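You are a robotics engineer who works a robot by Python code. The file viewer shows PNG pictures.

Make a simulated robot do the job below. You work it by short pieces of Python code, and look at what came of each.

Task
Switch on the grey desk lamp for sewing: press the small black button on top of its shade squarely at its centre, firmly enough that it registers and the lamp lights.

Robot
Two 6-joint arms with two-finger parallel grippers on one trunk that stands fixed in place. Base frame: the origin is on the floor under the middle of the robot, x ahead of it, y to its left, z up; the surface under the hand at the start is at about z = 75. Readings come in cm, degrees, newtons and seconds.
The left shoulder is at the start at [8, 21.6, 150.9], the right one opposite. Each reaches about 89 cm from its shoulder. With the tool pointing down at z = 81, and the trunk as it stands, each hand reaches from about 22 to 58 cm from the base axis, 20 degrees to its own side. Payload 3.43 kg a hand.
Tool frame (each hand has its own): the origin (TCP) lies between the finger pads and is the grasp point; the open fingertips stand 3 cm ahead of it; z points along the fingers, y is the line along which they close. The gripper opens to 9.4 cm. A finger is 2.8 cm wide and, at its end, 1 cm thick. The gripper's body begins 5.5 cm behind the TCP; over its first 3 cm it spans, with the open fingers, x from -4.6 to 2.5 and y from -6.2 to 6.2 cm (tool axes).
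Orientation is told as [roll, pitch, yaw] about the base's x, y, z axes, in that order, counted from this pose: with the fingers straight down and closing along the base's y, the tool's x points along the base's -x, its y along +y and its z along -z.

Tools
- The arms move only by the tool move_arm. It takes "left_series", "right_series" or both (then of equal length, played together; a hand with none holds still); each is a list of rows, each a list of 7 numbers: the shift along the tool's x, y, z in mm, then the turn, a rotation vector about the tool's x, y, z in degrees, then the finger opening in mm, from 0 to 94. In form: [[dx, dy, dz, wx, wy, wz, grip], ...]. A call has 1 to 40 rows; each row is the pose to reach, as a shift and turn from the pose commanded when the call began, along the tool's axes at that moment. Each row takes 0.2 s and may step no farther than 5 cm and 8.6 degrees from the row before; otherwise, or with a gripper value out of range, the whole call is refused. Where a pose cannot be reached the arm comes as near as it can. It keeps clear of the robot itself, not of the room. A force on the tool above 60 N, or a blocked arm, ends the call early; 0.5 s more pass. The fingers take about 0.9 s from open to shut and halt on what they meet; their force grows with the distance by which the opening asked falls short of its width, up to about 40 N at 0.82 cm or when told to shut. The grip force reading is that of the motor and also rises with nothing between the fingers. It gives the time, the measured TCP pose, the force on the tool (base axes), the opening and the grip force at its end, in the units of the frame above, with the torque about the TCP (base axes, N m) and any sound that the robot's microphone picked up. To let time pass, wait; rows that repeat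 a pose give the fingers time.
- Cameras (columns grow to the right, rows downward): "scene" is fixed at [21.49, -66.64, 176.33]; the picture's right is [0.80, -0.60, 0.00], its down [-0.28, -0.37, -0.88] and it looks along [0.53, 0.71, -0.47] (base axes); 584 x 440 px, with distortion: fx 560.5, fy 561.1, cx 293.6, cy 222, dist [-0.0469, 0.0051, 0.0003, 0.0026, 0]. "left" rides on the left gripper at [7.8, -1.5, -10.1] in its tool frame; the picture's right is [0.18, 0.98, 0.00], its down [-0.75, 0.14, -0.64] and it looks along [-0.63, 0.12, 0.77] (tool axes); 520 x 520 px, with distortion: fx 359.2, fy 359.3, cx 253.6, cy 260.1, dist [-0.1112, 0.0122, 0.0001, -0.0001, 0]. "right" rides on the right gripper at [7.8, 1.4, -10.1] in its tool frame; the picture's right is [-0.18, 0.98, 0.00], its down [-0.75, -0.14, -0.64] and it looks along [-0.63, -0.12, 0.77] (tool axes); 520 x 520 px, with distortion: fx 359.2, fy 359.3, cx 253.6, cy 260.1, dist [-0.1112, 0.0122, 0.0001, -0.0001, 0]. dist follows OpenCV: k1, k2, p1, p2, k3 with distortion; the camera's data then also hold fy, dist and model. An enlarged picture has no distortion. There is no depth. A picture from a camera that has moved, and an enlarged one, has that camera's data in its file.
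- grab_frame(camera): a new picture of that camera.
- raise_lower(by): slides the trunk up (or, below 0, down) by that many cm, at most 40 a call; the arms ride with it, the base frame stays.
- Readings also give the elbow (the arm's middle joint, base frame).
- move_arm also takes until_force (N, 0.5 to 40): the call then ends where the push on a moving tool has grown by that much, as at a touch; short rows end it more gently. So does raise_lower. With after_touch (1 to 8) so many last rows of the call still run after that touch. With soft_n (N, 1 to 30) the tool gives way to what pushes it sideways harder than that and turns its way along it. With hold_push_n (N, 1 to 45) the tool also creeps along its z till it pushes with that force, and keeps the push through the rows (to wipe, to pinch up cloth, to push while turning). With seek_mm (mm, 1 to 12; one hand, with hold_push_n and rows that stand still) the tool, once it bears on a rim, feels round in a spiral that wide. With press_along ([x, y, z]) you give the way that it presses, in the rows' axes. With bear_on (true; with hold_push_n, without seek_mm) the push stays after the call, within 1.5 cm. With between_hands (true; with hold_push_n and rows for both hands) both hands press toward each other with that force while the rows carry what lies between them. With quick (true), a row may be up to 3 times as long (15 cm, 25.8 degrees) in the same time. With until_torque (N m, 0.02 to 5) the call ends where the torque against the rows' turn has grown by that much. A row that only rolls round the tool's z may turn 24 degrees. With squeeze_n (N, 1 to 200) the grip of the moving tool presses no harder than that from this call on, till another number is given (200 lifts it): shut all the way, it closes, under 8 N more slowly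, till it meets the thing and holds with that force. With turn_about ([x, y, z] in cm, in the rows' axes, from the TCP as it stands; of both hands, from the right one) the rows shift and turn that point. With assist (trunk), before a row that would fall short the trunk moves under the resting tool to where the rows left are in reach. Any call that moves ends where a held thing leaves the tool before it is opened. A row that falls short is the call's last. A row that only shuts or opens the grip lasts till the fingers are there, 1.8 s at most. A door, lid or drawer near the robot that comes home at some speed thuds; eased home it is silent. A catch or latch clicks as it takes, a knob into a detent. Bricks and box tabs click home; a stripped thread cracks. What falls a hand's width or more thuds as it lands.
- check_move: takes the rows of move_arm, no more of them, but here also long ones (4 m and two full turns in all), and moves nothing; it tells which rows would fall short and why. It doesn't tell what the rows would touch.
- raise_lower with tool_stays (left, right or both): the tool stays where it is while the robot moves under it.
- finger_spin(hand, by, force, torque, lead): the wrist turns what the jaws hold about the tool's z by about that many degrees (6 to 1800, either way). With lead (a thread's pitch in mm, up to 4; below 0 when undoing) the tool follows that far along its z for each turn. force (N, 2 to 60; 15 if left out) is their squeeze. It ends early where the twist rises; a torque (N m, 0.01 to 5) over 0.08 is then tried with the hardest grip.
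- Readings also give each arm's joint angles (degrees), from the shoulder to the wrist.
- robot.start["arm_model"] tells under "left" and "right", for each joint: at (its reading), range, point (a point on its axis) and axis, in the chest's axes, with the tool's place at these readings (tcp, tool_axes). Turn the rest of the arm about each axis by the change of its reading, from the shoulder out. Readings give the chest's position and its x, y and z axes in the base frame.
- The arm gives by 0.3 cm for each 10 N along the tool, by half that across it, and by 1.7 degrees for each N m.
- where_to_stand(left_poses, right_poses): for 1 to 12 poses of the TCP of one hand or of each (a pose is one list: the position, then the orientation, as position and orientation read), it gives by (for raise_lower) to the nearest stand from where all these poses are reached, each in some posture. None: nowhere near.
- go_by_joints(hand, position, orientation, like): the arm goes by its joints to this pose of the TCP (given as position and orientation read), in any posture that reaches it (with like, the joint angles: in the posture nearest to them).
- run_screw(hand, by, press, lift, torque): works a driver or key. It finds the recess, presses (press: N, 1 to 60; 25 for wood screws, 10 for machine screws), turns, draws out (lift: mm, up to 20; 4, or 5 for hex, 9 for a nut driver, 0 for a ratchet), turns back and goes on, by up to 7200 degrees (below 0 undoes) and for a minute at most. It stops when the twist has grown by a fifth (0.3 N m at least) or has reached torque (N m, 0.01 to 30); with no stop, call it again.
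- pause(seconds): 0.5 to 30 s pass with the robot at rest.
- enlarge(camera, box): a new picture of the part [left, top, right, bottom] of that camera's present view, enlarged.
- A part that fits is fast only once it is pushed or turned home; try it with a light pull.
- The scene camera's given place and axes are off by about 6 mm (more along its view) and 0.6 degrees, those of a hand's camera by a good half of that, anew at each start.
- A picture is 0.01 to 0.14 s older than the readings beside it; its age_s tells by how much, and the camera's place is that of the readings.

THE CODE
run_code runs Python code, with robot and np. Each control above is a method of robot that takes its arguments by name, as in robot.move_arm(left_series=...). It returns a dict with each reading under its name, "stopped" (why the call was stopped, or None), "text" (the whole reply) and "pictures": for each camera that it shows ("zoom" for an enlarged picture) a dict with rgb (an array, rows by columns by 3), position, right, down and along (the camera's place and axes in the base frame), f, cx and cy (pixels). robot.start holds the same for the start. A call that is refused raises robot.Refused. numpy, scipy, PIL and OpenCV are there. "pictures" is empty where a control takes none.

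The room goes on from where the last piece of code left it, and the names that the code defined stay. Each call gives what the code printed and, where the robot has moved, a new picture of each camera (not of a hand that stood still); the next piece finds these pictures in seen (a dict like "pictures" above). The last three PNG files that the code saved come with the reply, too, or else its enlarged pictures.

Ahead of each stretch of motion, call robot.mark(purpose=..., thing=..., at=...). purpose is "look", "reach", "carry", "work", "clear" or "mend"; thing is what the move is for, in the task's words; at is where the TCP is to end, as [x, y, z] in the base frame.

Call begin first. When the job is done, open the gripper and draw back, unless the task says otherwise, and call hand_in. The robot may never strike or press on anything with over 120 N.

Request:
begin()

```text
The code runs in /workdir/runs/start0.
time_s: 0.0
left_position: [66.37, -0.04, 158.46]
left_orientation: [-0.1, -0.5, 0.0]
left_wrist_force: [-0.2, -0.6, -0.1]
left_torque: [-0.01, -0.01, 0.0]
left_opening: 9.39
left_grasp_force: 0.0
left_joint angles: [-20.4, 113.3, 0.0, 2.3, 0.0, -115.2, 20.4]
left_elbow: [37.75, 10.55, 168.52]
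right_position: [68.21, -21.43, 116.18]
right_orientation: [0.0, 0.0, 0.0]
right_wrist_force: [0.0, 0.2, 0.2]
right_torque: [0.0, -0.02, 0.0]
right_opening: 9.41
right_grasp_force: 0.0
right_joint angles: [0.0, 47.4, 0.0, 63.2, 0.0, -110.6, 0.0]
right_elbow: [37.26, -21.61, 129.12]
trunk travel left (down, up): [-84.0, 0.0]
chest position: [-0.02, -0.02, 150.82]
chest axes: [[1.0, 0.0, -0.0003], [0.0, 1.0, 0.0], [0.0003, 0.0, 1.0]]
at 0 s; pictures: scene, right, left
```

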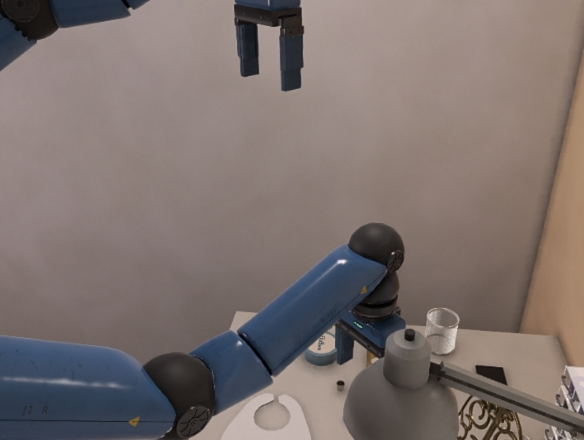

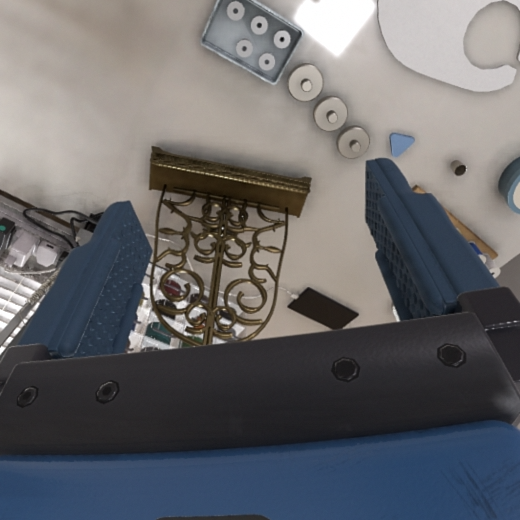

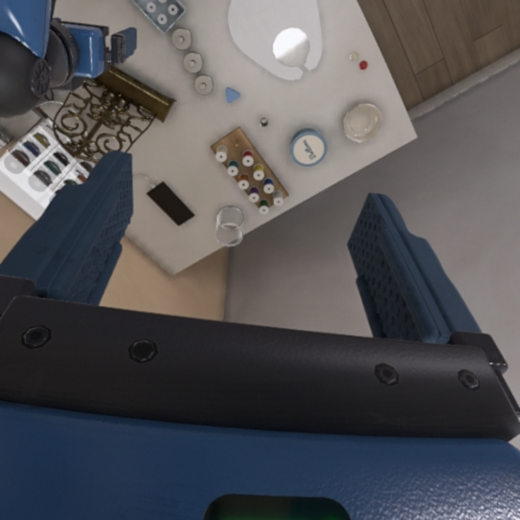

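```python
import numpy as np
from PIL import Image
print(robot.start.keys())
print(robot.start['arm_model'])
for k,v in robot.start['pictures'].items():
    print(k, {a:b for a,b in v.items() if a!='rgb'})
z=robot.enlarge(camera='scene', box=[330,290,530,440])
z2=robot.enlarge(camera='scene', box=[375,315,455,375])
for p in (z,z2):
    print({a:b for a,b in p['pictures']['zoom'].items() if a!='rgb'}, p['pictures']['zoom']['rgb'].shape)
```

```text
dict_keys(['stopped', 'text', 'time_s', 'left_position', 'left_orientation', 'left_wrist_force', 'left_torque', 'left_opening', 'left_grasp_force', 'left_joint angles', 'left_elbow', 'right_position', 'right_orientation', 'right_wrist_force', 'right_torque', 'right_opening', 'right_grasp_force', 'right_joint angles', 'right_elbow', 'trunk travel left (down, up)', 'chest position', 'chest axes', 'pictures', 'arm_model'])
{'left': {'at': [-20.4, 113.35, 0.0, 2.29, 0.0, -115.17, 20.4], 'range': [[-107.0, 107.0], [-66.0, 124.0], [0.0, 0.0], [2.0, 147.0], [-164.0, 164.0], [-115.0, 115.0], [-172.0, 172.0]], 'point': [[7.95, 21.57, 10.21], [7.95, 21.57, 0.02], [17.3, 18.09, 4.34], [37.76, 10.48, 17.79], [47.85, 6.73, 18.86], [66.09, -0.06, 28.21], [66.15, -0.08, 21.21]], 'axis': [[-0.0003, 0.0, 1.0], [-0.3486, -0.9373, -0.0001], [0.0, 0.0, 0.0], [-0.3486, -0.9373, -0.0001], [-0.8449, 0.3143, -0.433], [-0.3486, -0.9373, -0.0001], [-0.008, 0.0029, 1.0]], 'slides': [False, False, False, False, False, False, False], 'tcp': [66.25, -0.11, 7.71], 'tool_axes': [[-1.0, 0.0, -0.008], [0.0, 1.0, -0.0029], [0.008, -0.0029, -1.0]]}, 'right': {'at': [0.0, 47.41, 0.0, 63.16, -0.01, -110.58, 0.0], 'range': [[-107.0, 107.0], [-66.0, 124.0], [0.0, 0.0], [2.0, 147.0], [-164.0, 164.0], [-115.0, 115.0], [-172.0, 172.0]], 'point': [[7.95, -21.56, 10.21],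 [7.95, -21.56, 0.02], [15.96, -21.56, -7.33], [37.15, -21.56, -21.77], [47.96, -21.56, -21.66], [68.17, -21.56, -14.06], [68.18, -21.56, -21.06]], 'axis': [[0.0003, 0.0, -1.0], [0.0, -1.0, 0.0], [0.0, 0.0, 0.0], [0.0, -1.0, 0.0], [0.9361, 0.0, 0.3517], [0.0, -1.0, 0.0002], [0.0003, -0.0002, -1.0]], 'slides': [False, False, False, False, False, False, False], 'tcp': [68.18, -21.56, -34.56], 'tool_axes': [[-1.0, 0.0, -0.0003], [0.0, 1.0, -0.0002], [0.0003, -0.0002, -1.0]]}}
scene {'position': array([ 21.49, -66.64, 176.33]), 'right': array([ 0.7996, -0.6006,  0.    ]), 'down': array([-0.2806, -0.3735, -0.8842]), 'along': array([ 0.531 ,  0.7069, -0.4672]), 'f': 560.5, 'cx': 293.6, 'cy': 222.0, 'fy': 561.1, 'dist': array([-0.0469,  0.0051,  0.0003,  0.0026,  0.    ]), 'model': 'radial', 'age_s': 0.086}
right {'position': array([ 60.49, -20.25, 126.42]), 'right': array([1.841e-01, 9.829e-01, 1.000e-04]), 'down': array([ 0.7521, -0.141 ,  0.6437]), 'along': array([ 0.6327, -0.1185, -0.7652]), 'f': 359.2, 'cx': 253.6, 'cy': 260.1, 'fy': 359.3, 'dist': array([-1.112e-01,  1.220e-02,  1.000e-04, -1.000e-04,  0.000e+00]), 'model': 'radial', 'age_s': 0.072}
left {'position': array([ 58.56,  -1.69, 168.52]), 'right': array([-0.1838,  0.983 , -0.0046]), 'down': array([0.7485, 0.143 , 0.6474]), 'along': array([ 0.6371,  0.1155, -0.7622]), 'f': 359.2, 'cx': 253.6, 'cy': 260.1, 'fy': 359.3, 'dist': array([-1.112e-01,  1.220e-02,  1.000e-04, -1.000e-04,  0.000e+00]), 'model': 'radial', 'age_s': 0.09}
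{'position': array([ 21.49, -66.64, 176.33]), 'right': array([ 0.7996, -0.6006,  0.    ]), 'down': array([-0.2806, -0.3735, -0.8842]), 'along': array([ 0.531 ,  0.7069, -0.4672]), 'f': 1615.9, 'cx': -105.1, 'cy': -194.6, 'age_s': 0.086} (443, 584, 3)
{'position': array([ 21.49, -66.64, 176.33]), 'right': array([ 0.7996, -0.6006,  0.    ]), 'down': array([-0.2806, -0.3735, -0.8842]), 'along': array([ 0.531 ,  0.7069, -0.4672]), 'f': 4059.5, 'cx': -590.1, 'cy': -672.1, 'age_s': 0.086} (443, 584, 3)
at 0 s; pictures: 002_zoom.png, 003_zoom.png
```

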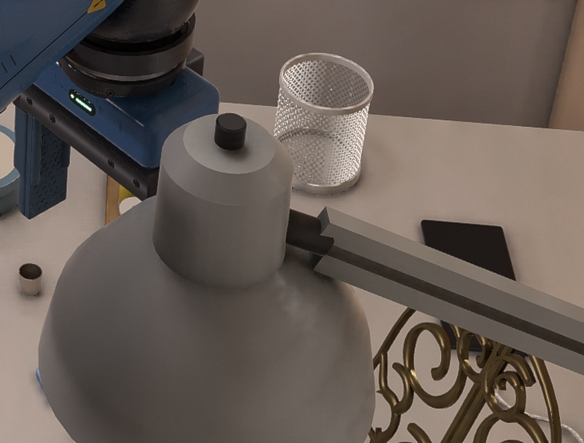

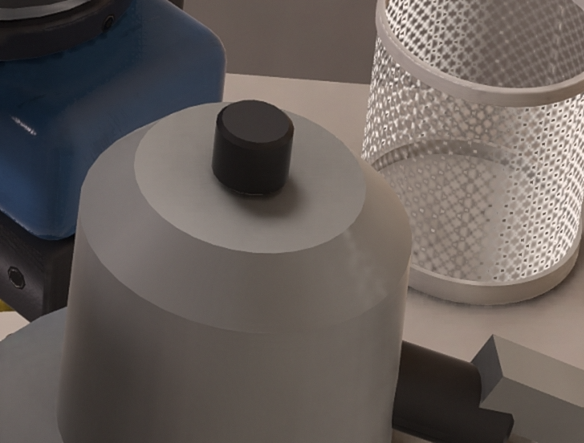

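```python
a=robot.enlarge(camera='scene', box=[424,320,584,440])
b=robot.enlarge(camera='right', box=[0,130,200,330])
c=robot.enlarge(camera='left', box=[0,0,220,220])
```

```text
at 0 s; pictures: 004_zoom.png, 005_zoom.png, 006_zoom.png
```

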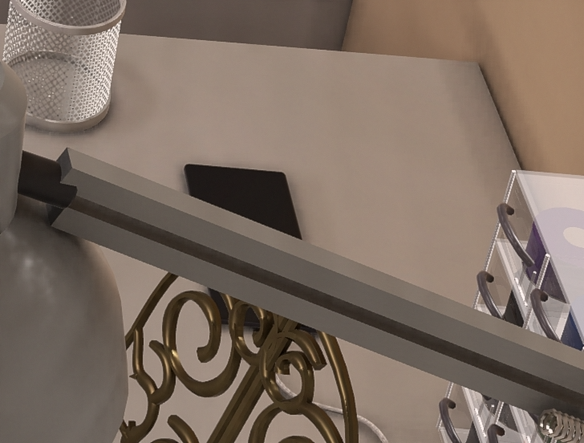

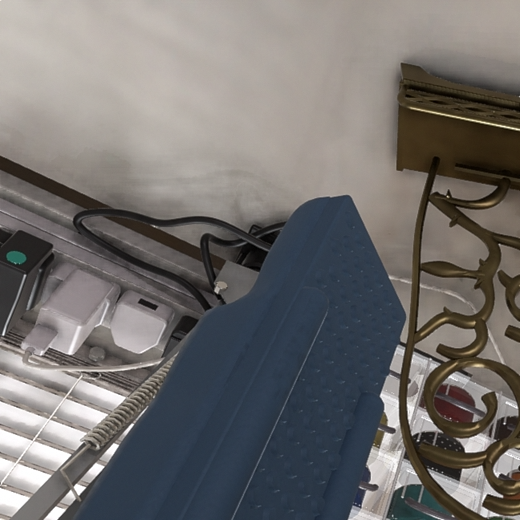

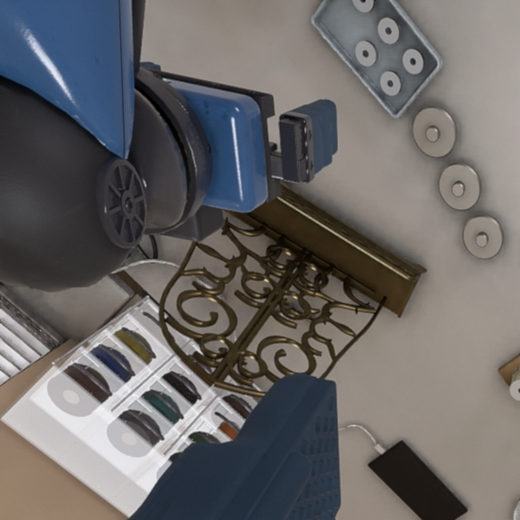

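```python
from scipy.spatial.transform import Rotation as Rot
import cv2
def ray(p,u,v):
    if 'dist' in p:
        K=np.array([[p['f'],0,p['cx']],[0,p['fy'],p['cy']],[0,0,1]])
        x,y=cv2.undistortPoints(np.array([[[u,v]]],float),K,p['dist'])[0,0]
    else:
        x=(u-p['cx'])/p['f']; y=(v-p['cy'])/p['f']
    return np.array(p['position']), p['along']+x*p['right']+y*p['down']
def proj(p,X):
    d=np.atleast_2d(X)-p['position']
    x=d@p['right']/(d@p['along']); y=d@p['down']/(d@p['along'])
    if 'dist' in p:
        k1,k2,p1,p2,k3=p['dist']; r2=x*x+y*y; s=1+k1*r2+k2*r2*r2
        x,y=x*s+2*p1*x*y+p2*(r2+2*x*x), y*s+p1*(r2+2*y*y)+2*p2*x*y
        return np.c_[p['cx']+p['f']*x,p['cy']+p['fy']*y]
    return np.c_[p['cx']+p['f']*x,p['cy']+p['f']*y]
S2=z2['pictures']['zoom']
o,dr=ray(S2,254.5,121)
for d in (45,50,55,60,65): print(d,o+d*dr)
# horizontal cross direction of the lamp's arm
o1,d1=ray(S2,471,360); o2,d2=ray(S2,494,335)
P1=o1+d1*(133-o1[2])/d1[2]; P2=o2+d2*(133-o2[2])/d2[2]
print('cross',P2-P1,np.degrees(np.arctan2(*(P2-P1)[[1,0]])))
ob,db=ray(b['pictures']['zoom'],240,290)
for zz in (76,79,82): 
    B=ob+db*(zz-ob[2])/db[2]; n=(P2-P1)
    t=(B-o)@n/(dr@n); print('base',B,'->',t,o+t*dr)
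R0=np.diag([-1.,1,-1])
def Rof(rpy): return Rot.from_euler('xyz',rpy,degrees=True).as_matrix()@R0
def rpyof(R): return Rot.from_matrix(R@R0.T).as_euler('xyz',degrees=True)
def row(p0,Ra,p1,Rb,g):
    return list(Ra.T@(np.array(p1)-p0)*10)+list(np.degrees(Rot.from_matrix(Ra.T@Rb).as_rotvec()))+[g]
for d in (55,60):
    Bt=o+d*dr
    for hand,sh in (('left',[8,21.6]),('right',[8,-21.6])):
        yaw=np.degrees(np.arctan2(Bt[1]-sh[1],Bt[0]-sh[0]))
        for th in (0,10,20,25,30,40,50,60):
            R=Rof([0,-th,yaw]); p=Bt-3*R[:,2]
            r=robot.where_to_stand(**{hand+'_poses':[list(p)+[0,-th,yaw]]})
            print(d,hand,th,r['text'][:150].replace('\n',' '))
```

```text
45 [ 50.40431851 -43.73626991 147.53246732]
50 [ 53.61702057 -41.19141101 144.33274147]
55 [ 56.82972263 -38.64655211 141.13301562]
60 [ 60.04242468 -36.10169321 137.93328976]
65 [ 63.25512674 -33.55683431 134.73356391]
cross [0.7270491  0.15634538 0.        ] 12.136126683371199
base [ 92.05968735 -56.88325923  76.        ] -> 96.63395166166625 [ 83.58121905 -17.45604564 114.48956932]
base [ 90.18128469 -54.70357304  79.        ] -> 94.75935187267388 [ 82.37671293 -18.41016403 115.6892104 ]
base [ 88.30288203 -52.52388685  82.        ] -> 92.88475208368148 [ 81.17220681 -19.36428242 116.88885148]
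55 left 0 by: None
55 left 10 by: None
55 left 20 by: None
55 left 25 by: None
55 left 30 by: None
55 left 40 by: 0.0
55 left 50 by: 0.0
55 left 60 by: 0.0
55 right 0 by: None
55 right 10 by: None
55 right 20 by: None
55 right 25 by: None
55 right 30 by: None
55 right 40 by: None
55 right 50 by: None
55 right 60 by: 0.0
60 left 0 by: None
60 left 10 by: None
60 left 20 by: None
60 left 25 by: None
60 left 30 by: None
60 left 40 by: 0.0
60 left 50 by: 0.0
60 left 60 by: 0.0
60 right 0 by: None
60 right 10 by: None
60 right 20 by: None
60 right 25 by: None
60 right 30 by: None
60 right 40 by: None
60 right 50 by: 0.0
60 right 60 by: 0.0
at 0 s; pictures: scene
```

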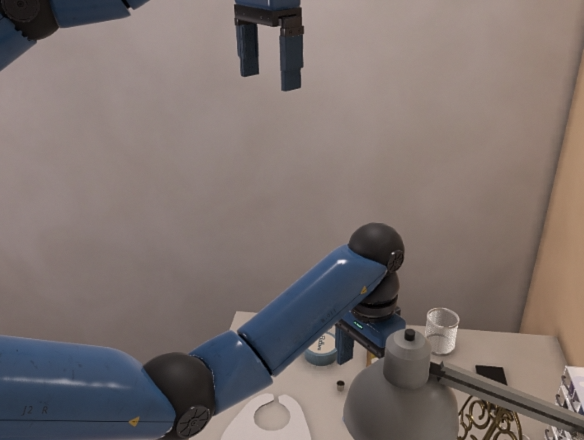

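```python
AM=robot.start['arm_model']; CH=np.array(robot.start['chest position'])
def fk(hand,q,ch=CH):
    m=AM[hand]; R=np.eye(3); t=np.zeros(3); pts=[]
    for i in range(7):
        ax=np.array(m['axis'][i]); pt=np.array(m['point'][i])
        pts.append(R@pt+t+ch)
        if np.linalg.norm(ax)<0.5: continue
        Ri=Rot.from_rotvec(ax/np.linalg.norm(ax)*np.radians(q[i]-m['at'][i])).as_matrix()
        t=t+R@(pt-Ri@pt); R=R@Ri
    return R@np.array(m['tcp'])+t+ch, R@np.array(m['tool_axes']).T, np.array(pts)
from scipy.optimize import least_squares
def ik(hand,p,R,q0=None):
    m=AM[hand]; idx=[0,1,3,4,5,6]; rg=np.array(m['range'])[idx]
    q0=np.array(m['at'] if q0 is None else q0,float)
    def full(x): q=np.zeros(7); q[idx]=x; return q
    def f(x):
        a,Ra,_=fk(hand,full(x)); return np.r_[a-p,np.degrees(Rot.from_matrix(Ra.T@R).as_rotvec())*0.5]
    s=least_squares(f,np.clip(q0[idx],rg[:,0]+1,rg[:,1]-1),bounds=(rg[:,0],rg[:,1]))
    return full(s.x),np.linalg.norm(s.fun)
np.set_printoptions(precision=2,suppress=True,linewidth=160)
pL=np.array(robot.start['left_position']); RL=Rof(robot.start['left_orientation'])
pR=np.array(robot.start['right_position']); RR=Rof(robot.start['right_orientation'])
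for d in (55,60,63):
    Bt=o+d*dr
    for hand,sh in (('left',[8,21.6]),('right',[8,-21.6])):
        yaw=np.degrees(np.arctan2(Bt[1]-sh[1],Bt[0]-sh[0]))
        for th in (0,20,25,30,35,40,50,60,90):
            R=Rof([0,-th,yaw]); p=Bt-3*R[:,2]
            q,e=ik(hand,p,R,[0,70,0,50,0,-90,0])
            print(d,hand,th,q,round(e,2))
Bt=o+60*dr
for th in (25,30,35):
    R=Rof([0,-th,-48]); p=Bt-3*R[:,2]
    print(th,robot.check_move(left_series=[row(pL,RL,p,R,0)])['text'])
a=robot.enlarge(camera='scene', box=[415,345,512,418])
a2=robot.enlarge(camera='scene', box=[487,367,584,440])
a3=robot.enlarge(camera='scene', box=[210,10,330,100])
```

```text
55 left 0 [-50.91  94.49   0.    12.46   0.01 -97.13  -0.06] 8.45
55 left 20 [-50.91  94.14   0.    12.46   0.03 -84.54  -0.06] 1.81
55 left 25 [-50.91  93.88   0.    12.46   0.04 -81.15  -0.06] 0.17
55 left 30 [-50.9   81.23   0.    38.43   0.04 -89.67  -0.05] 0.0
55 left 35 [-50.9   75.14   0.    49.98   0.05 -90.14  -0.05] 0.0
55 left 40 [-50.9   70.34   0.    58.42   0.05 -88.77  -0.05] 0.0
55 left 50 [-50.9   62.31   0.    70.7    0.06 -83.02  -0.05] 0.0
55 left 60 [-50.9   55.39   0.    79.01   0.07 -74.41  -0.05] 0.0
55 left 90 [-50.89  40.08   0.    85.84   0.13 -35.93  -0.1 ] 0.0
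55 right 0 [  19.24  101.85    0.      2.     -0.   -115.      0.  ] 12.15
55 right 20 [  19.24   43.61    0.    109.7    -0.   -115.     -0.  ] 13.18
55 right 25 [  19.24   41.49    0.    114.86   -0.   -115.     -0.  ] 11.5
55 right 30 [  19.24   39.83    0.    119.27   -0.   -115.     -0.  ] 9.76
55 right 35 [  19.24   38.49    0.    123.16   -0.   -115.     -0.  ] 7.98
55 right 40 [  19.24   37.39    0.    126.67   -0.   -115.     -0.  ] 6.16
55 right 50 [  19.25   35.74    0.    132.87   -0.   -115.     -0.  ] 2.44
55 right 60 [  19.25   32.29    0.    138.09    0.   -110.41   -0.  ] 0.0
55 right 90 [ 19.25   8.62   0.   141.11   0.   -59.76  -0.  ] 0.0
60 left 0 [-47.89  92.06   0.    12.46   0.01 -95.04  -0.06] 8.16
60 left 20 [-47.89  91.55   0.    12.46   0.03 -82.27  -0.06] 1.54
60 left 25 [-47.88  88.29   0.    18.73   0.04 -82.03  -0.06] 0.0
60 left 30 [-47.88  77.55   0.    40.43   0.04 -88.    -0.06] 0.0
60 left 35 [-47.88  71.75   0.    51.2    0.05 -87.96  -0.05] 0.0
60 left 40 [-47.88  67.06   0.    59.2    0.05 -86.28  -0.05] 0.0
60 left 50 [-47.88  59.17   0.    70.85   0.06 -80.03  -0.05] 0.0
60 left 60 [-47.87  52.37   0.    78.6    0.07 -70.99  -0.05] 0.0
60 left 90 [-47.87  37.91   0.    83.53   0.15 -31.45  -0.11] 0.0
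60 right 0 [  15.58   98.91    0.      2.     -0.   -112.81   -0.  ] 10.72
60 right 20 [  15.58   44.31    0.    104.71    0.   -115.     -0.  ] 10.39
60 right 25 [  15.58   42.      0.    110.2     0.   -115.     -0.  ] 8.76
60 right 30 [  15.58   40.19    0.    114.84    0.   -115.     -0.  ] 7.06
60 right 35 [  15.58   38.72    0.    118.93    0.   -115.     -0.  ] 5.3
60 right 40 [  15.58   37.5     0.    122.6     0.01 -115.     -0.  ] 3.51
60 right 50 [  15.58   35.38    0.    129.03    0.01 -114.44   -0.  ] 0.0
60 right 60 [  15.58   28.16    0.    133.74    0.01 -101.93   -0.  ] 0.0
60 right 90 [ 15.58   6.86   0.   134.82   0.01 -51.71  -0.01] 0.0
63 left 0 [-46.09  90.59   0.    12.46   0.01 -93.61  -0.06] 8.13
63 left 20 [-46.08  89.96   0.    12.46   0.03 -80.71  -0.06] 1.52
63 left 25 [-46.08  86.51   0.    19.08   0.04 -80.6   -0.06] 0.0
63 left 30 [-46.08  75.91   0.    40.37   0.04 -86.29  -0.06] 0.0
63 left 35 [-46.08  70.12   0.    51.01   0.05 -86.15  -0.05] 0.0
63 left 40 [-46.08  65.44   0.    58.9    0.05 -84.35  -0.05] 0.0
63 left 50 [-46.07  57.57   0.    70.3    0.06 -77.89  -0.05] 0.0
63 left 60 [-46.07  50.85   0.    77.77   0.07 -68.63  -0.06] 0.0
63 left 90 [-46.07  36.94   0.    81.57   0.16 -28.53  -0.13] 0.0
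63 right 0 [  13.52   96.98    0.      2.     -0.   -109.94   -0.01] 9.75
63 right 20 [  13.53   44.99    0.    101.37    0.   -115.     -0.01] 8.63
63 right 25 [  13.53   42.57    0.    107.06    0.01 -115.     -0.01] 7.04
63 right 30 [  13.53   40.66    0.    111.86    0.01 -115.     -0.  ] 5.37
63 right 35 [  13.53   39.1     0.    116.07    0.01 -115.     -0.  ] 3.63
63 right 40 [  13.53   37.81    0.    119.85    0.01 -115.     -0.  ] 1.85
63 right 50 [  13.53   33.42    0.    126.19    0.01 -109.64   -0.  ] 0.0
63 right 60 [ 13.53  26.3    0.   130.62   0.01 -96.94  -0.  ] 0.0
63 right 90 [ 13.53   6.47   0.   130.65   0.02 -47.15  -0.01] 0.0
25 left hand would fall short: row 1 (row 1: joint 3, 5 at its end (1 is at the shoulder); short by 38.9 cm and 53.0 degrees; another posture of the arm reaches the last pose; with assist the robot looks for a place from which the rows are in reach)
30 left hand would fall short: row 1 (row 1: joint 3, 5 at its end (1 is at the shoulder); short by 39.3 cm and 55.0 degrees; another posture of the arm reaches the last pose; with assist the robot looks for a place from which the rows are in reach)
35 left hand would fall short: row 1 (row 1: joint 3, 5 at its end (1 is at the shoulder); short by 39.4 cm and 58.0 degrees; another posture of the arm reaches the last pose; with assist the robot looks for a place from which the rows are in reach)
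at 0 s; pictures: scene, 043_zoom.png, 044_zoom.png, 045_zoom.png
```

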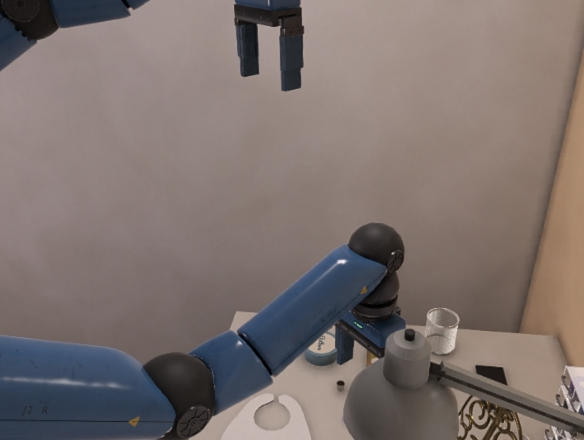

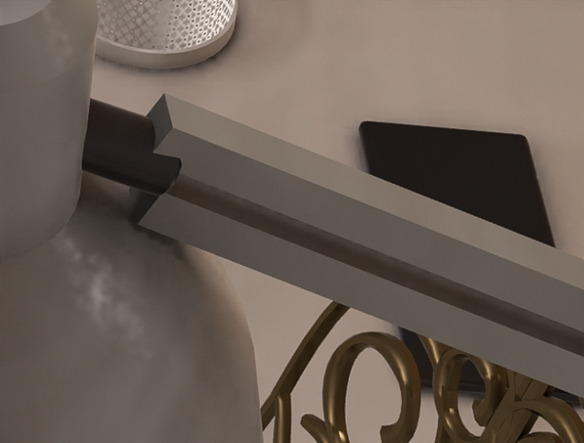

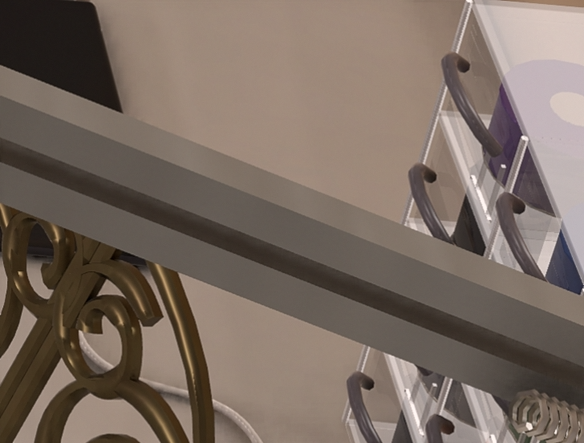

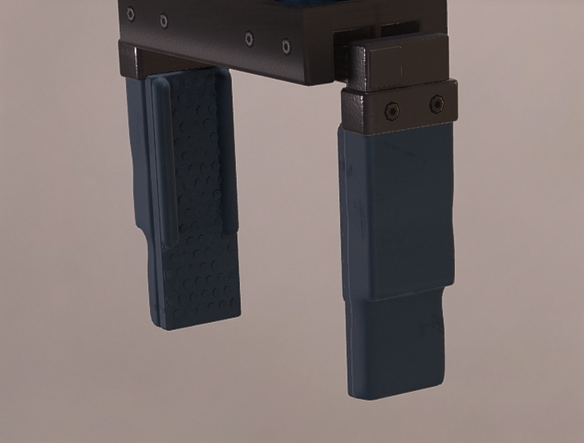

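```python
az=-47.5; th=31
u=np.array([np.cos(np.radians(az)),np.sin(np.radians(az)),0])
tip=np.array([7.93,21.55,0])+74*u; tip[2]=149
R1=Rof([0,-th,az]); p1=tip-3*R1[:,2]
q1,e=ik('left',p1,R1,[-45,80,0,50,0,-95,0]); print(p1,q1,e)
q0=np.array(robot.start['left_joint angles'])
rows=[]
for s in np.linspace(0,1,13)[1:]:
    a_,Ra,pts=fk('left',q0+(q1-q0)*s); print(a_,rpyof(Ra),'elbow',pts[3]); rows.append(row(pL,RL,a_,Ra,94))
print(robot.check_move(left_series=rows)['text'])
cam=dict(robot.start['pictures']['left'])
cam.update(position=p1+R1@[7.8,-1.5,-10.1],right=R1@[.18,.98,0],down=R1@[-.75,.14,-.64],along=R1@[-.63,.12,.77])
for d in (50,55,60,65): print(d,proj(cam,o+d*dr))
print(proj(robot.start['pictures']['scene'],tip))
# how well the scene camera's data fit the known fingertips
A3=a3['pictures']['zoom']
for sy in (4.7,5.7,-4.7,-5.7):
    print(sy,proj(A3,[pL+RL@[sx,sy,3] for sx in (1.4,-1.4)]).ravel())
```

```text
[ 56.88 -31.87 151.57] [ -47.5    82.58    0.     51.2     0.01 -102.8     0.01] 8.685241030777857e-14
[ 66.61  -2.94 157.86] [-0.95 -2.81 -3.93] elbow [ 38.     8.99 167.14]
[ 66.78  -5.78 157.25] [-1.61 -5.27 -7.84] elbow [ 38.11   7.53 165.67]
[ 66.73  -8.63 156.63] [ -2.14  -7.78 -11.73] elbow [ 38.09   6.06 164.17]
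[ 66.46 -11.47 156.02] [ -2.52 -10.31 -15.61] elbow [ 37.95   4.61 162.64]
[ 65.98 -14.29 155.42] [ -2.76 -12.87 -19.48] elbow [ 37.68   3.18 161.09]
[ 65.29 -17.06 154.83] [ -2.85 -15.46 -23.36] elbow [ 37.28   1.79 159.52]
[ 64.38 -19.78 154.24] [ -2.79 -18.05 -27.26] elbow [ 36.76   0.44 157.93]
[ 63.26 -22.41 153.67] [ -2.57 -20.65 -31.2 ] elbow [ 36.13  -0.86 156.33]
[ 61.95 -24.95 153.12] [ -2.2  -23.26 -35.17] elbow [ 35.38  -2.09 154.71]
[ 60.44 -27.39 152.58] [ -1.65 -25.85 -39.2 ] elbow [ 34.53  -3.24 153.09]
[ 58.75 -29.7  152.07] [ -0.92 -28.44 -43.31] elbow [ 33.58  -4.32 151.46]
[ 56.88 -31.87 151.57] [  0.  -31.  -47.5] elbow [ 32.53  -5.3  149.83]
every row is in reach
50 [[ 95.53 131.46]]
55 [[180.92 102.02]]
60 [[253.62  79.02]]
65 [[314.49  61.22]]
[[383.19 235.86]]
4.7 [147.2  370.08 223.2  355.84]
5.7 [130.06 363.68 205.72 349.66]
-4.7 [323.85 436.07 402.98 419.37]
-5.7 [344.46 443.77 423.93 426.77]
at 0 s; pictures: scene
```

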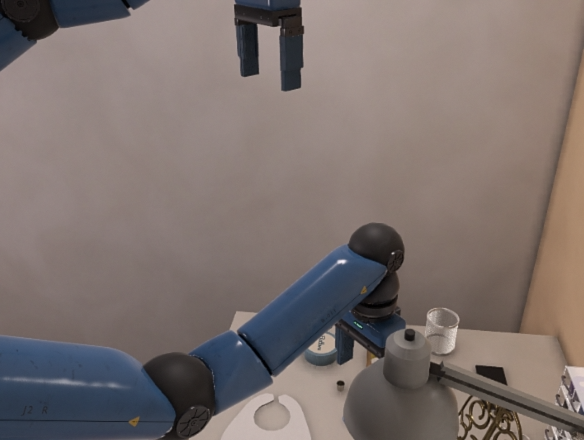

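```python
rows=[]; N=16
off=pL-fk('left',q0)[0]
for i in range(1,N+1):
    t=i/N; s=t*t*(3-2*t)
    a_,Ra,pts=fk('left',q0+(q1-q0)*s); rows.append(row(pL,RL,a_+off*(1-s),Ra,max(0,94*(1-i/10))))
ck=robot.check_move(left_series=rows)['text']; print(ck)
if 'every row' in ck:
    robot.mark(purpose='reach',thing='black button on top of the lamp shade',at=[float(x) for x in p1])
    r1=robot.move_arm(left_series=rows); print(r1['text'])
```

```text
every row is in reach
time_s: 4.5
left_position: [56.84, -32.01, 151.69]
left_orientation: [-0.5, -30.8, -47.3]
left_wrist_force: [-0.2, -0.8, -0.2]
left_torque: [-0.01, 0.0, -0.01]
left_opening: 0.02
left_grasp_force: 31.0
left_joint angles: [-47.6, 82.8, 0.0, 50.9, 0.3, -102.8, 0.3]
left_elbow: [32.56, -5.18, 150.19]
right_position: [68.17, -21.46, 116.17]
right_orientation: [0.0, 0.0, 0.0]
right_wrist_force: [0.1, -0.4, -0.2]
right_torque: [0.02, 0.0, 0.02]
right_opening: 9.41
right_grasp_force: 0.0
right_joint angles: [0.0, 47.4, 0.0, 63.2, 0.0, -110.6, 0.0]
right_elbow: [37.0, -21.73, 129.22]
left joints allow a turn about the tool's z of: [170.0, -170.0]
trunk travel left (down, up): [-84.0, 0.0]
chest position: [-0.03, -0.04, 150.83]
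chest axes: [[1.0, 0.0, -0.0003], [0.0, 1.0, 0.0002], [0.0003, -0.0002, 1.0]]
at 4 s; pictures: scene, left
```

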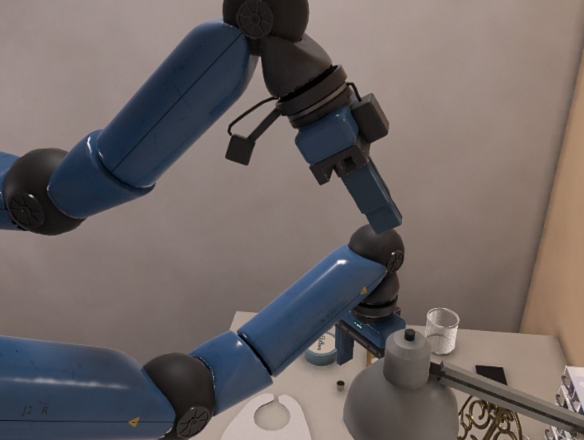

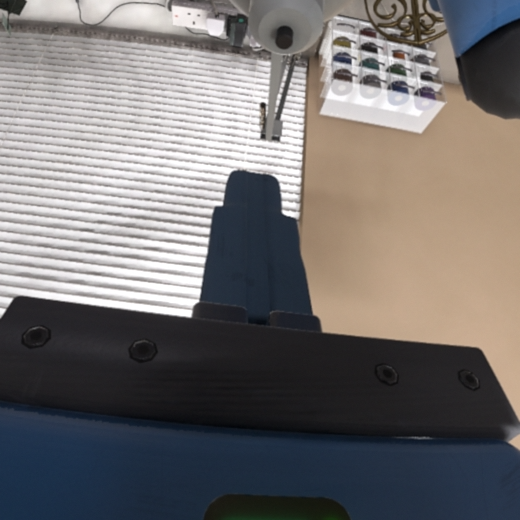

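```python
Lb1=robot.enlarge(camera='left', box=[235,0,335,100])['pictures']['zoom']
Lf1=robot.enlarge(camera='left', box=[205,145,305,245])['pictures']['zoom']
Sf1=robot.enlarge(camera='scene', box=[330,170,430,245])['pictures']['zoom']
P1m=np.array(r1['left_position']); R1m=Rof(r1['left_orientation'])
for p in (Lb1,Lf1,Sf1): print({k:v for k,v in p.items() if k!='rgb'})
for sx in (1.4,-1.4):
    for sy in (-1,0,1):
        X=P1m+R1m@[sx,sy,3]; print(sx,sy,X,proj(Lf1,X),proj(Sf1,X))
```

```text
{'position': array([ 47.81, -24.27, 156.31]), 'right': array([ 0.62,  0.78, -0.1 ]), 'down': array([ 0.32, -0.13,  0.94]), 'along': array([ 0.72, -0.61, -0.33]), 'f': 1619.0, 'cx': 107.6, 'cy': 1258.3, 'age_s': 0.083}
{'position': array([ 47.81, -24.27, 156.31]), 'right': array([ 0.62,  0.78, -0.1 ]), 'down': array([ 0.32, -0.13,  0.94]), 'along': array([ 0.72, -0.61, -0.33]), 'f': 1838.0, 'cx': 252.5, 'cy': 597.1, 'age_s': 0.083}
{'position': array([ 21.49, -66.64, 176.33]), 'right': array([ 0.8, -0.6,  0. ]), 'down': array([-0.28, -0.37, -0.88]), 'along': array([ 0.53,  0.71, -0.47]), 'f': 3267.8, 'cx': -212.4, 'cy': 306.0, 'age_s': 0.079}
1.4 -1 [ 56.31 -32.95 148.4 ] [[160.22 137.76]] [[236.61 444.03]]
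1.4 0 [ 57.05 -32.27 148.4 ] [[288.53 160.03]] [[240.38 415.59]]
1.4 1 [ 57.78 -31.6  148.39] [[414.71 181.93]] [[244.03 388.01]]
-1.4 -1 [ 57.94 -34.72 149.84] [[110.36 433.87]] [[387.69 382.6 ]]
-1.4 0 [ 58.68 -34.04 149.83] [[224.77 451.46]] [[389.14 354.59]]
-1.4 1 [ 59.42 -33.37 149.82] [[337.48 468.79]] [[390.55 327.45]]
at 4 s; pictures: 052_zoom.png, 053_zoom.png, 054_zoom.png
```

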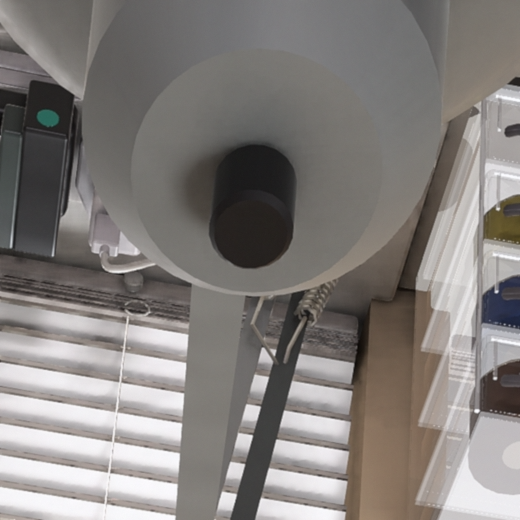

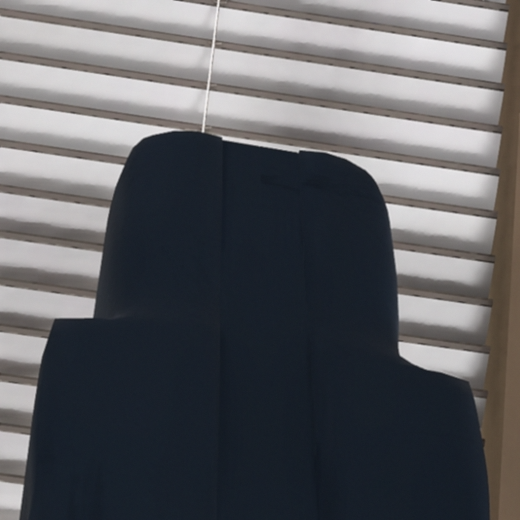

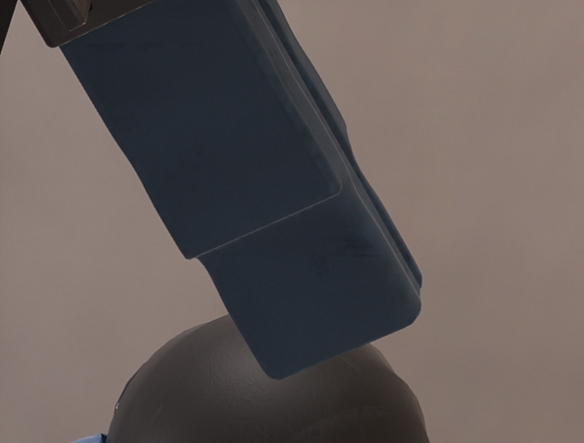

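```python
def corr(p,c):
    A=np.c_[p['right'],p['down'],p['along']]
    A2=A@Rot.from_rotvec(np.radians(c[3:6])).as_matrix()
    q=dict(p); q.update(position=p['position']+A@c[:3],right=A2[:,0],down=A2[:,1],along=A2[:,2]); return q
known=[('s',A3,pL+RL@[1.4,4.7,3],(167,331),4),('s',A3,pL+RL@[-1.4,4.7,3],(242,316),4),
       ('s',A3,pL+RL@[1.4,-5.5,3],(366,401),4),('s',A3,pL+RL@[-1.4,-5.5,3],(444,385),4),
       ('s',Sf1,P1m+R1m@[1.4,-0.75,3],(272,383),4),('s',Sf1,P1m+R1m@[-1.4,-0.75,3],(422,322),4),
       ('l',Lf1,P1m+R1m@[1.4,0,3],(262,144),3)]
btn=[('s',S2,(254.5,121),2),('l',Lb1,(250,235),2)]
# points on the rim of the flat cap under the button
cap=[('s',S2,[(134,165),(140,192),(165,222),(200,242),(260,253),(300,249),(340,231),(362,203),(366,185),(352,150),(320,122),(190,107),(155,125)]),
     ('l',Lb1,[(132,175),(140,128),(170,84),(215,56),(265,48),(320,62),(362,102),(381,160),(372,215),(145,232),(175,268)])]
def solve():
    def f(x):
        C={'s':x[:6],'l':x[6:12]}; B=x[12:15]; n=np.array([x[15],x[16],1.]); n/=np.linalg.norm(n); h,rc=x[17:19]
        r=list(x[:6]/[.4,.4,.7,.4,.4,.4])+list(x[6:12]/[.2,.2,.35,.22,.22,.22])
        for k,p,X,uv,s in known: r+=list((proj(corr(p,C[k]),X)[0]-uv)/s)
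        for k,p,uv,s in btn: r+=list((proj(corr(p,C[k]),B)[0]-uv)/s)
        for k,p,pts in cap:
            for uv in pts:
                o_,d_=ray(corr(p,C[k]),*uv); c0=B-h*n; X=o_+d_*((c0-o_)@n)/(d_@n); r.append((np.linalg.norm(X-c0)-rc)/0.04)
        return np.array(r)
    s=least_squares(f,np.r_[np.zeros(12),60,-35,136,0,0,1,1.7])
    cov=np.linalg.inv(s.jac.T@s.jac)
    print('scene',s.x[:6],'left',s.x[6:12]); print('B',s.x[12:15],'+-',np.sqrt(np.diag(cov))[12:15],'tilt',np.degrees(s.x[15:17]),'+-',np.degrees(np.sqrt(np.diag(cov))[15:17]),'h,rc',s.x[17:]); print(s.fun)
    return s.x
X=solve(); B=X[12:15]
print('button dia',78/S2['f']*((B-S2['position'])@S2['along']))
for nm,p in (('lb',Lb1),('lf',Lf1)):
    Image.fromarray((255*(p['rgb']/255.)**0.5).astype(np.uint8)).resize((1040,1040),Image.LANCZOS).save(nm+'.png')
```

```text
scene [-0.25  0.22 -0.09 -0.68 -0.37  0.31] left [ 0.18  0.02  0.3  -0.14  0.08  0.09]
B [ 60.98 -34.65 135.2 ] +- [0.09 0.07 0.14] tilt [-2.32  0.81] +- [0.83 0.61] h,rc [1.1  1.77]
[-0.62  0.55 -0.13 -1.7  -0.92  0.77  0.9   0.09  0.86 -0.65  0.37  0.42  0.39  0.05  0.59  0.12 -0.74  0.17 -0.42 -0.18  0.25 -0.16  0.4  -0.48  0.02 -0.25
 -0.74 -0.   -0.26  0.02  0.06  0.01  0.16  0.4  -0.05 -0.04 -0.16 -0.14  0.24 -0.05  0.22  0.17  0.32 -0.3  -0.06 -0.23 -0.23 -0.    0.59  0.24 -0.37 -1.01
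  0.27 -0.02]
button dia 1.2066050907635113
at 4 s; pictures: lb.png, lf.png
```

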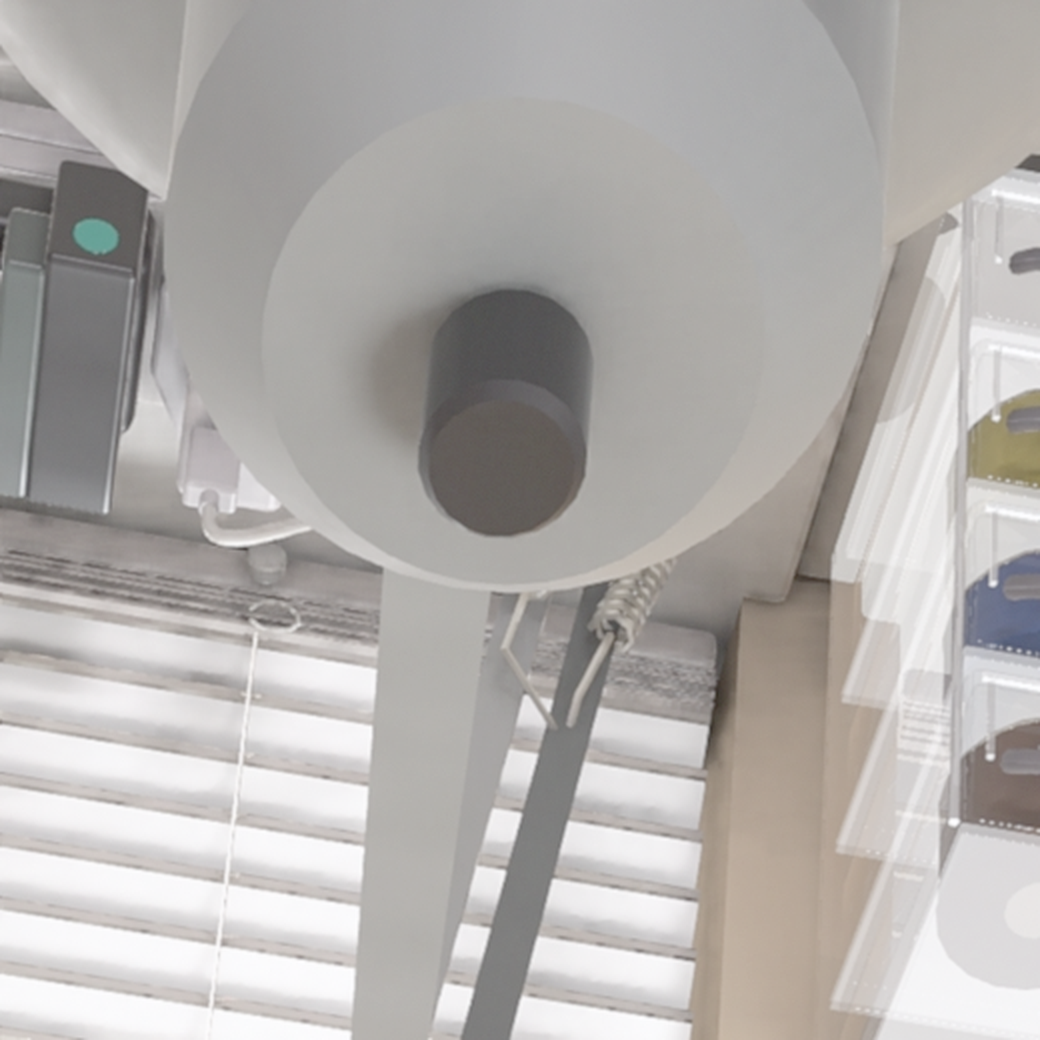

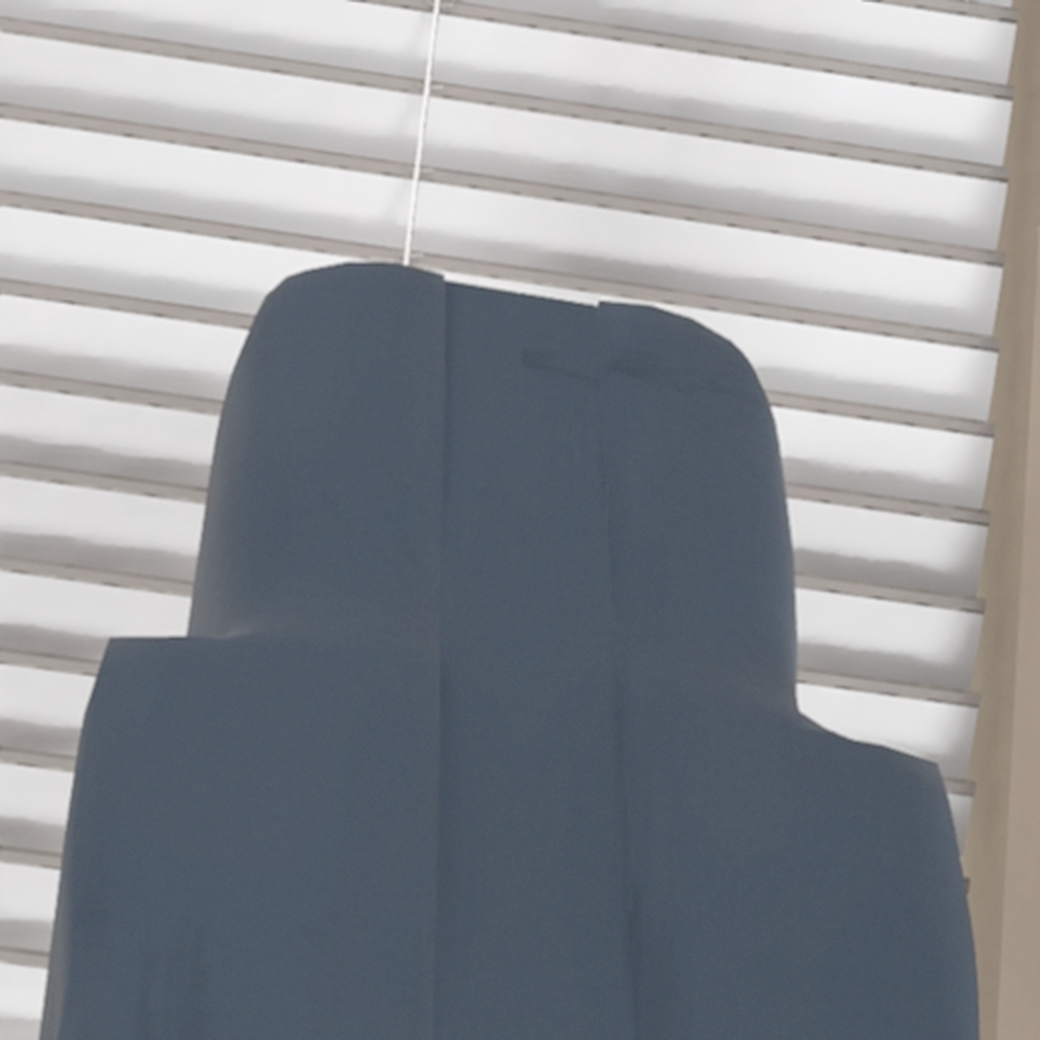

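```python
E=np.array([1.36,0,2.97])
n=np.array([X[15],X[16],1.]); n/=np.linalg.norm(n)
R2=Rof([0,-30.5,-46.7]); p2=B+1.5*n-R2@E
print(p2,ik('left',p2,R2,q1),ik('left',p2-3*n,R2,q1))
rows=[]; N=8
full=np.array(row(p1,R1,p2,R2,0))
for i in range(1,N+1):
    t=i/N; s=t*t*(3-2*t); rows.append(list(full*s))
ck=robot.check_move(left_series=rows+[row(p1,R1,p2-3.5*n,R2,0)])['text']; print(ck)
if 'every row' in ck:
    robot.mark(purpose='reach',thing='black button on top of the lamp shade',at=[float(x) for x in p2])
    r2=robot.move_arm(left_series=rows); print(r2['text'])
    P2m=np.array(r2['left_position']); R2m=Rof(r2['left_orientation'])
    L2=robot.enlarge(camera='left', box=[200,100,320,220])['pictures']['zoom']
    S3=robot.enlarge(camera='scene', box=[365,290,462,363])['pictures']['zoom']
    print('pred B',proj(corr(L2,X[6:12]),B),proj(corr(S3,X[:6]),B))
    print('pred tip',proj(corr(L2,X[6:12]),P2m+R2m@[1.4,0,3]),proj(corr(S3,X[:6]),[P2m+R2m@[1.4,-.75,3],P2m+R2m@[-1.4,-.75,3]]))
    print('edge',P2m+R2m@E)
```

```text
[ 60.69 -34.38 139.95] (array([-46.68,  78.45,   0.  ,  37.16,   0.02, -85.12,  -0.02]), np.float64(2.3496746032371156e-14)) (array([-46.63,  75.44,   0.  ,  38.11,   0.05, -83.06,  -0.06]), np.float64(1.2641762879739083e-13))
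every row is in reach
time_s: 7.1
left_position: [60.68, -34.4, 140.18]
left_orientation: [0.0, -30.4, -46.5]
left_wrist_force: [0.3, -0.6, 0.8]
left_torque: [-0.05, 0.03, 0.0]
left_opening: 0.02
left_grasp_force: 30.9
left_joint angles: [-46.9, 78.2, 0.0, 38.0, -0.1, -85.8, 0.2]
left_elbow: [32.99, -4.86, 147.51]
right_position: [68.18, -21.46, 116.17]
right_orientation: [0.0, 0.0, 0.0]
right_wrist_force: [0.6, -0.7, -0.4]
right_torque: [0.02, -0.02, 0.02]
right_opening: 9.41
right_grasp_force: 0.1
right_joint angles: [0.0, 47.4, 0.0, 63.2, 0.0, -110.6, 0.0]
right_elbow: [37.0, -21.73, 129.22]
left joints allow a turn about the tool's z of: [170.0, -170.0]
trunk travel left (down, up): [-84.0, 0.0]
chest position: [-0.03, -0.03, 150.83]
chest axes: [[1.0, 0.0, -0.0003], [0.0, 1.0, 0.0001], [0.0003, -0.0001, 1.0]]
pred B [[263.98 186.32]] [[268.75 249.66]]
pred tip [[245.44 329.61]] [[273.53 204.96]
 [417.01 156.44]]
edge [ 60.91 -34.64 136.93]
at 7 s; pictures: scene, left, 057_zoom.png, 058_zoom.png
```

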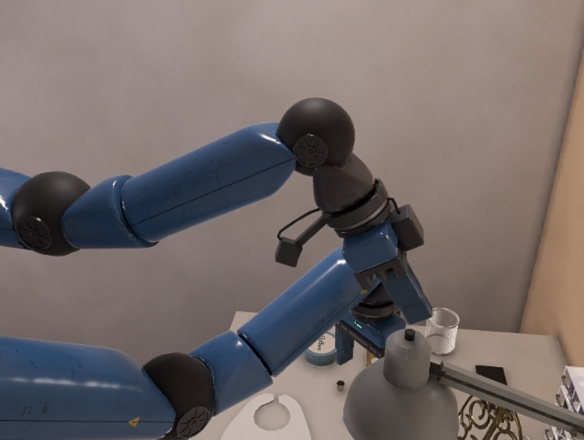

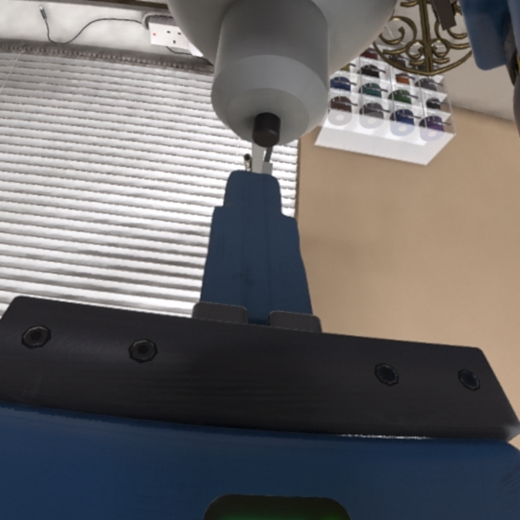

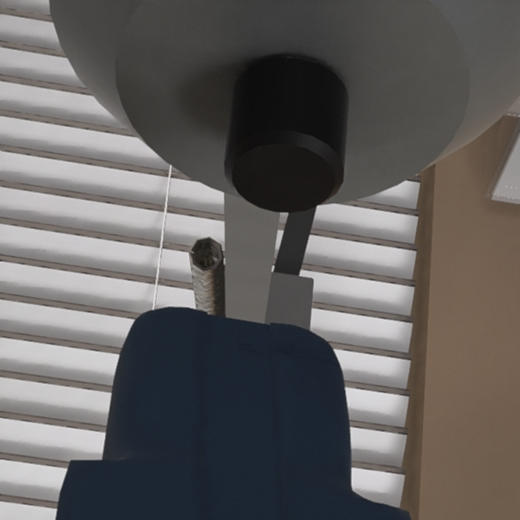

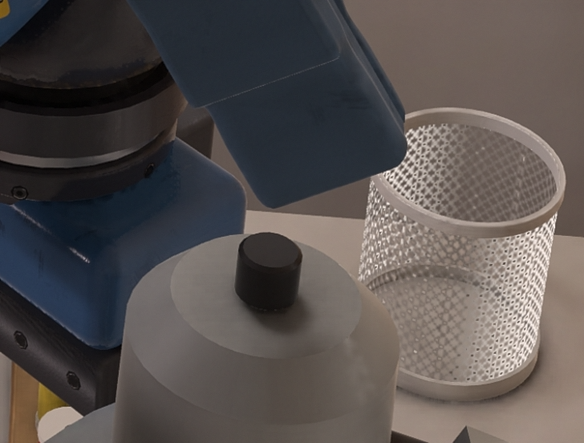

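```python
Lc=corr(L2,X[6:12]); Sc=corr(S3,X[:6])
def tri(obs,x0):
    s=least_squares(lambda x:np.concatenate([proj(p,x+of)[0]-uv for p,of,uv in obs]),x0); print('res',s.fun); return s.x
Z=np.zeros(3)
B2=tri([(Lc,Z,(284,178)),(Sc,Z,(269.5,250))],B)
T2=tri([(Lc,Z,(240,318)),(Sc,R2m@[0,-.75,0],(266,211)),(Sc,R2m@[-2.8,-.75,0],(410,163))],B)
E2=T2+R2m@(E-[1.4,0,3])
dv=B2-E2; print('B2',B2,'E2',E2,'dv',dv,'along',dv@n,'lateral',dv-(dv@n)*n)
for p,P,R in ((Lf1,P1m,R1m),(L2,P2m,R2m)): print(R.T@(p['position']-P),R.T@p['along']*100)
im=(255*(L2['rgb']/255.)**0.5).astype(np.uint8); im=cv2.resize(im,None,fx=2,fy=2,interpolation=cv2.INTER_CUBIC)
im2=(255*(S3['rgb']/255.)**0.6).astype(np.uint8); im2=cv2.resize(im2,None,fx=2,fy=2,interpolation=cv2.INTER_CUBIC)
for I,p in ((im,Lc),(im2,Sc)):
    for Q,col in ((B2,(255,0,0)),(E2,(0,255,0)),(E2+(dv@n)*n,(255,255,0))):
        cv2.circle(I,tuple(int(v) for v in proj(p,Q)[0]*2),4,col,-1)
Image.fromarray(im).save('l2.png'); Image.fromarray(im2).save('s3.png')
```

```text
res [ 0.02  0.05 -0.06  0.09]
res [-0.71 -1.69  1.24 -1.35  0.67 -1.82]
B2 [ 61.13 -34.54 135.04] E2 [ 60.77 -34.62 136.87] dv [ 0.36  0.08 -1.83] along -1.8452385128658844 lateral [0.29 0.1  0.01]
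[  7.78  -1.47 -10.  ] [-63.3   11.86  76.5 ]
[  7.87  -1.52 -10.03] [-63.13  11.63  76.69]
at 7 s; pictures: l2.png, s3.png
```

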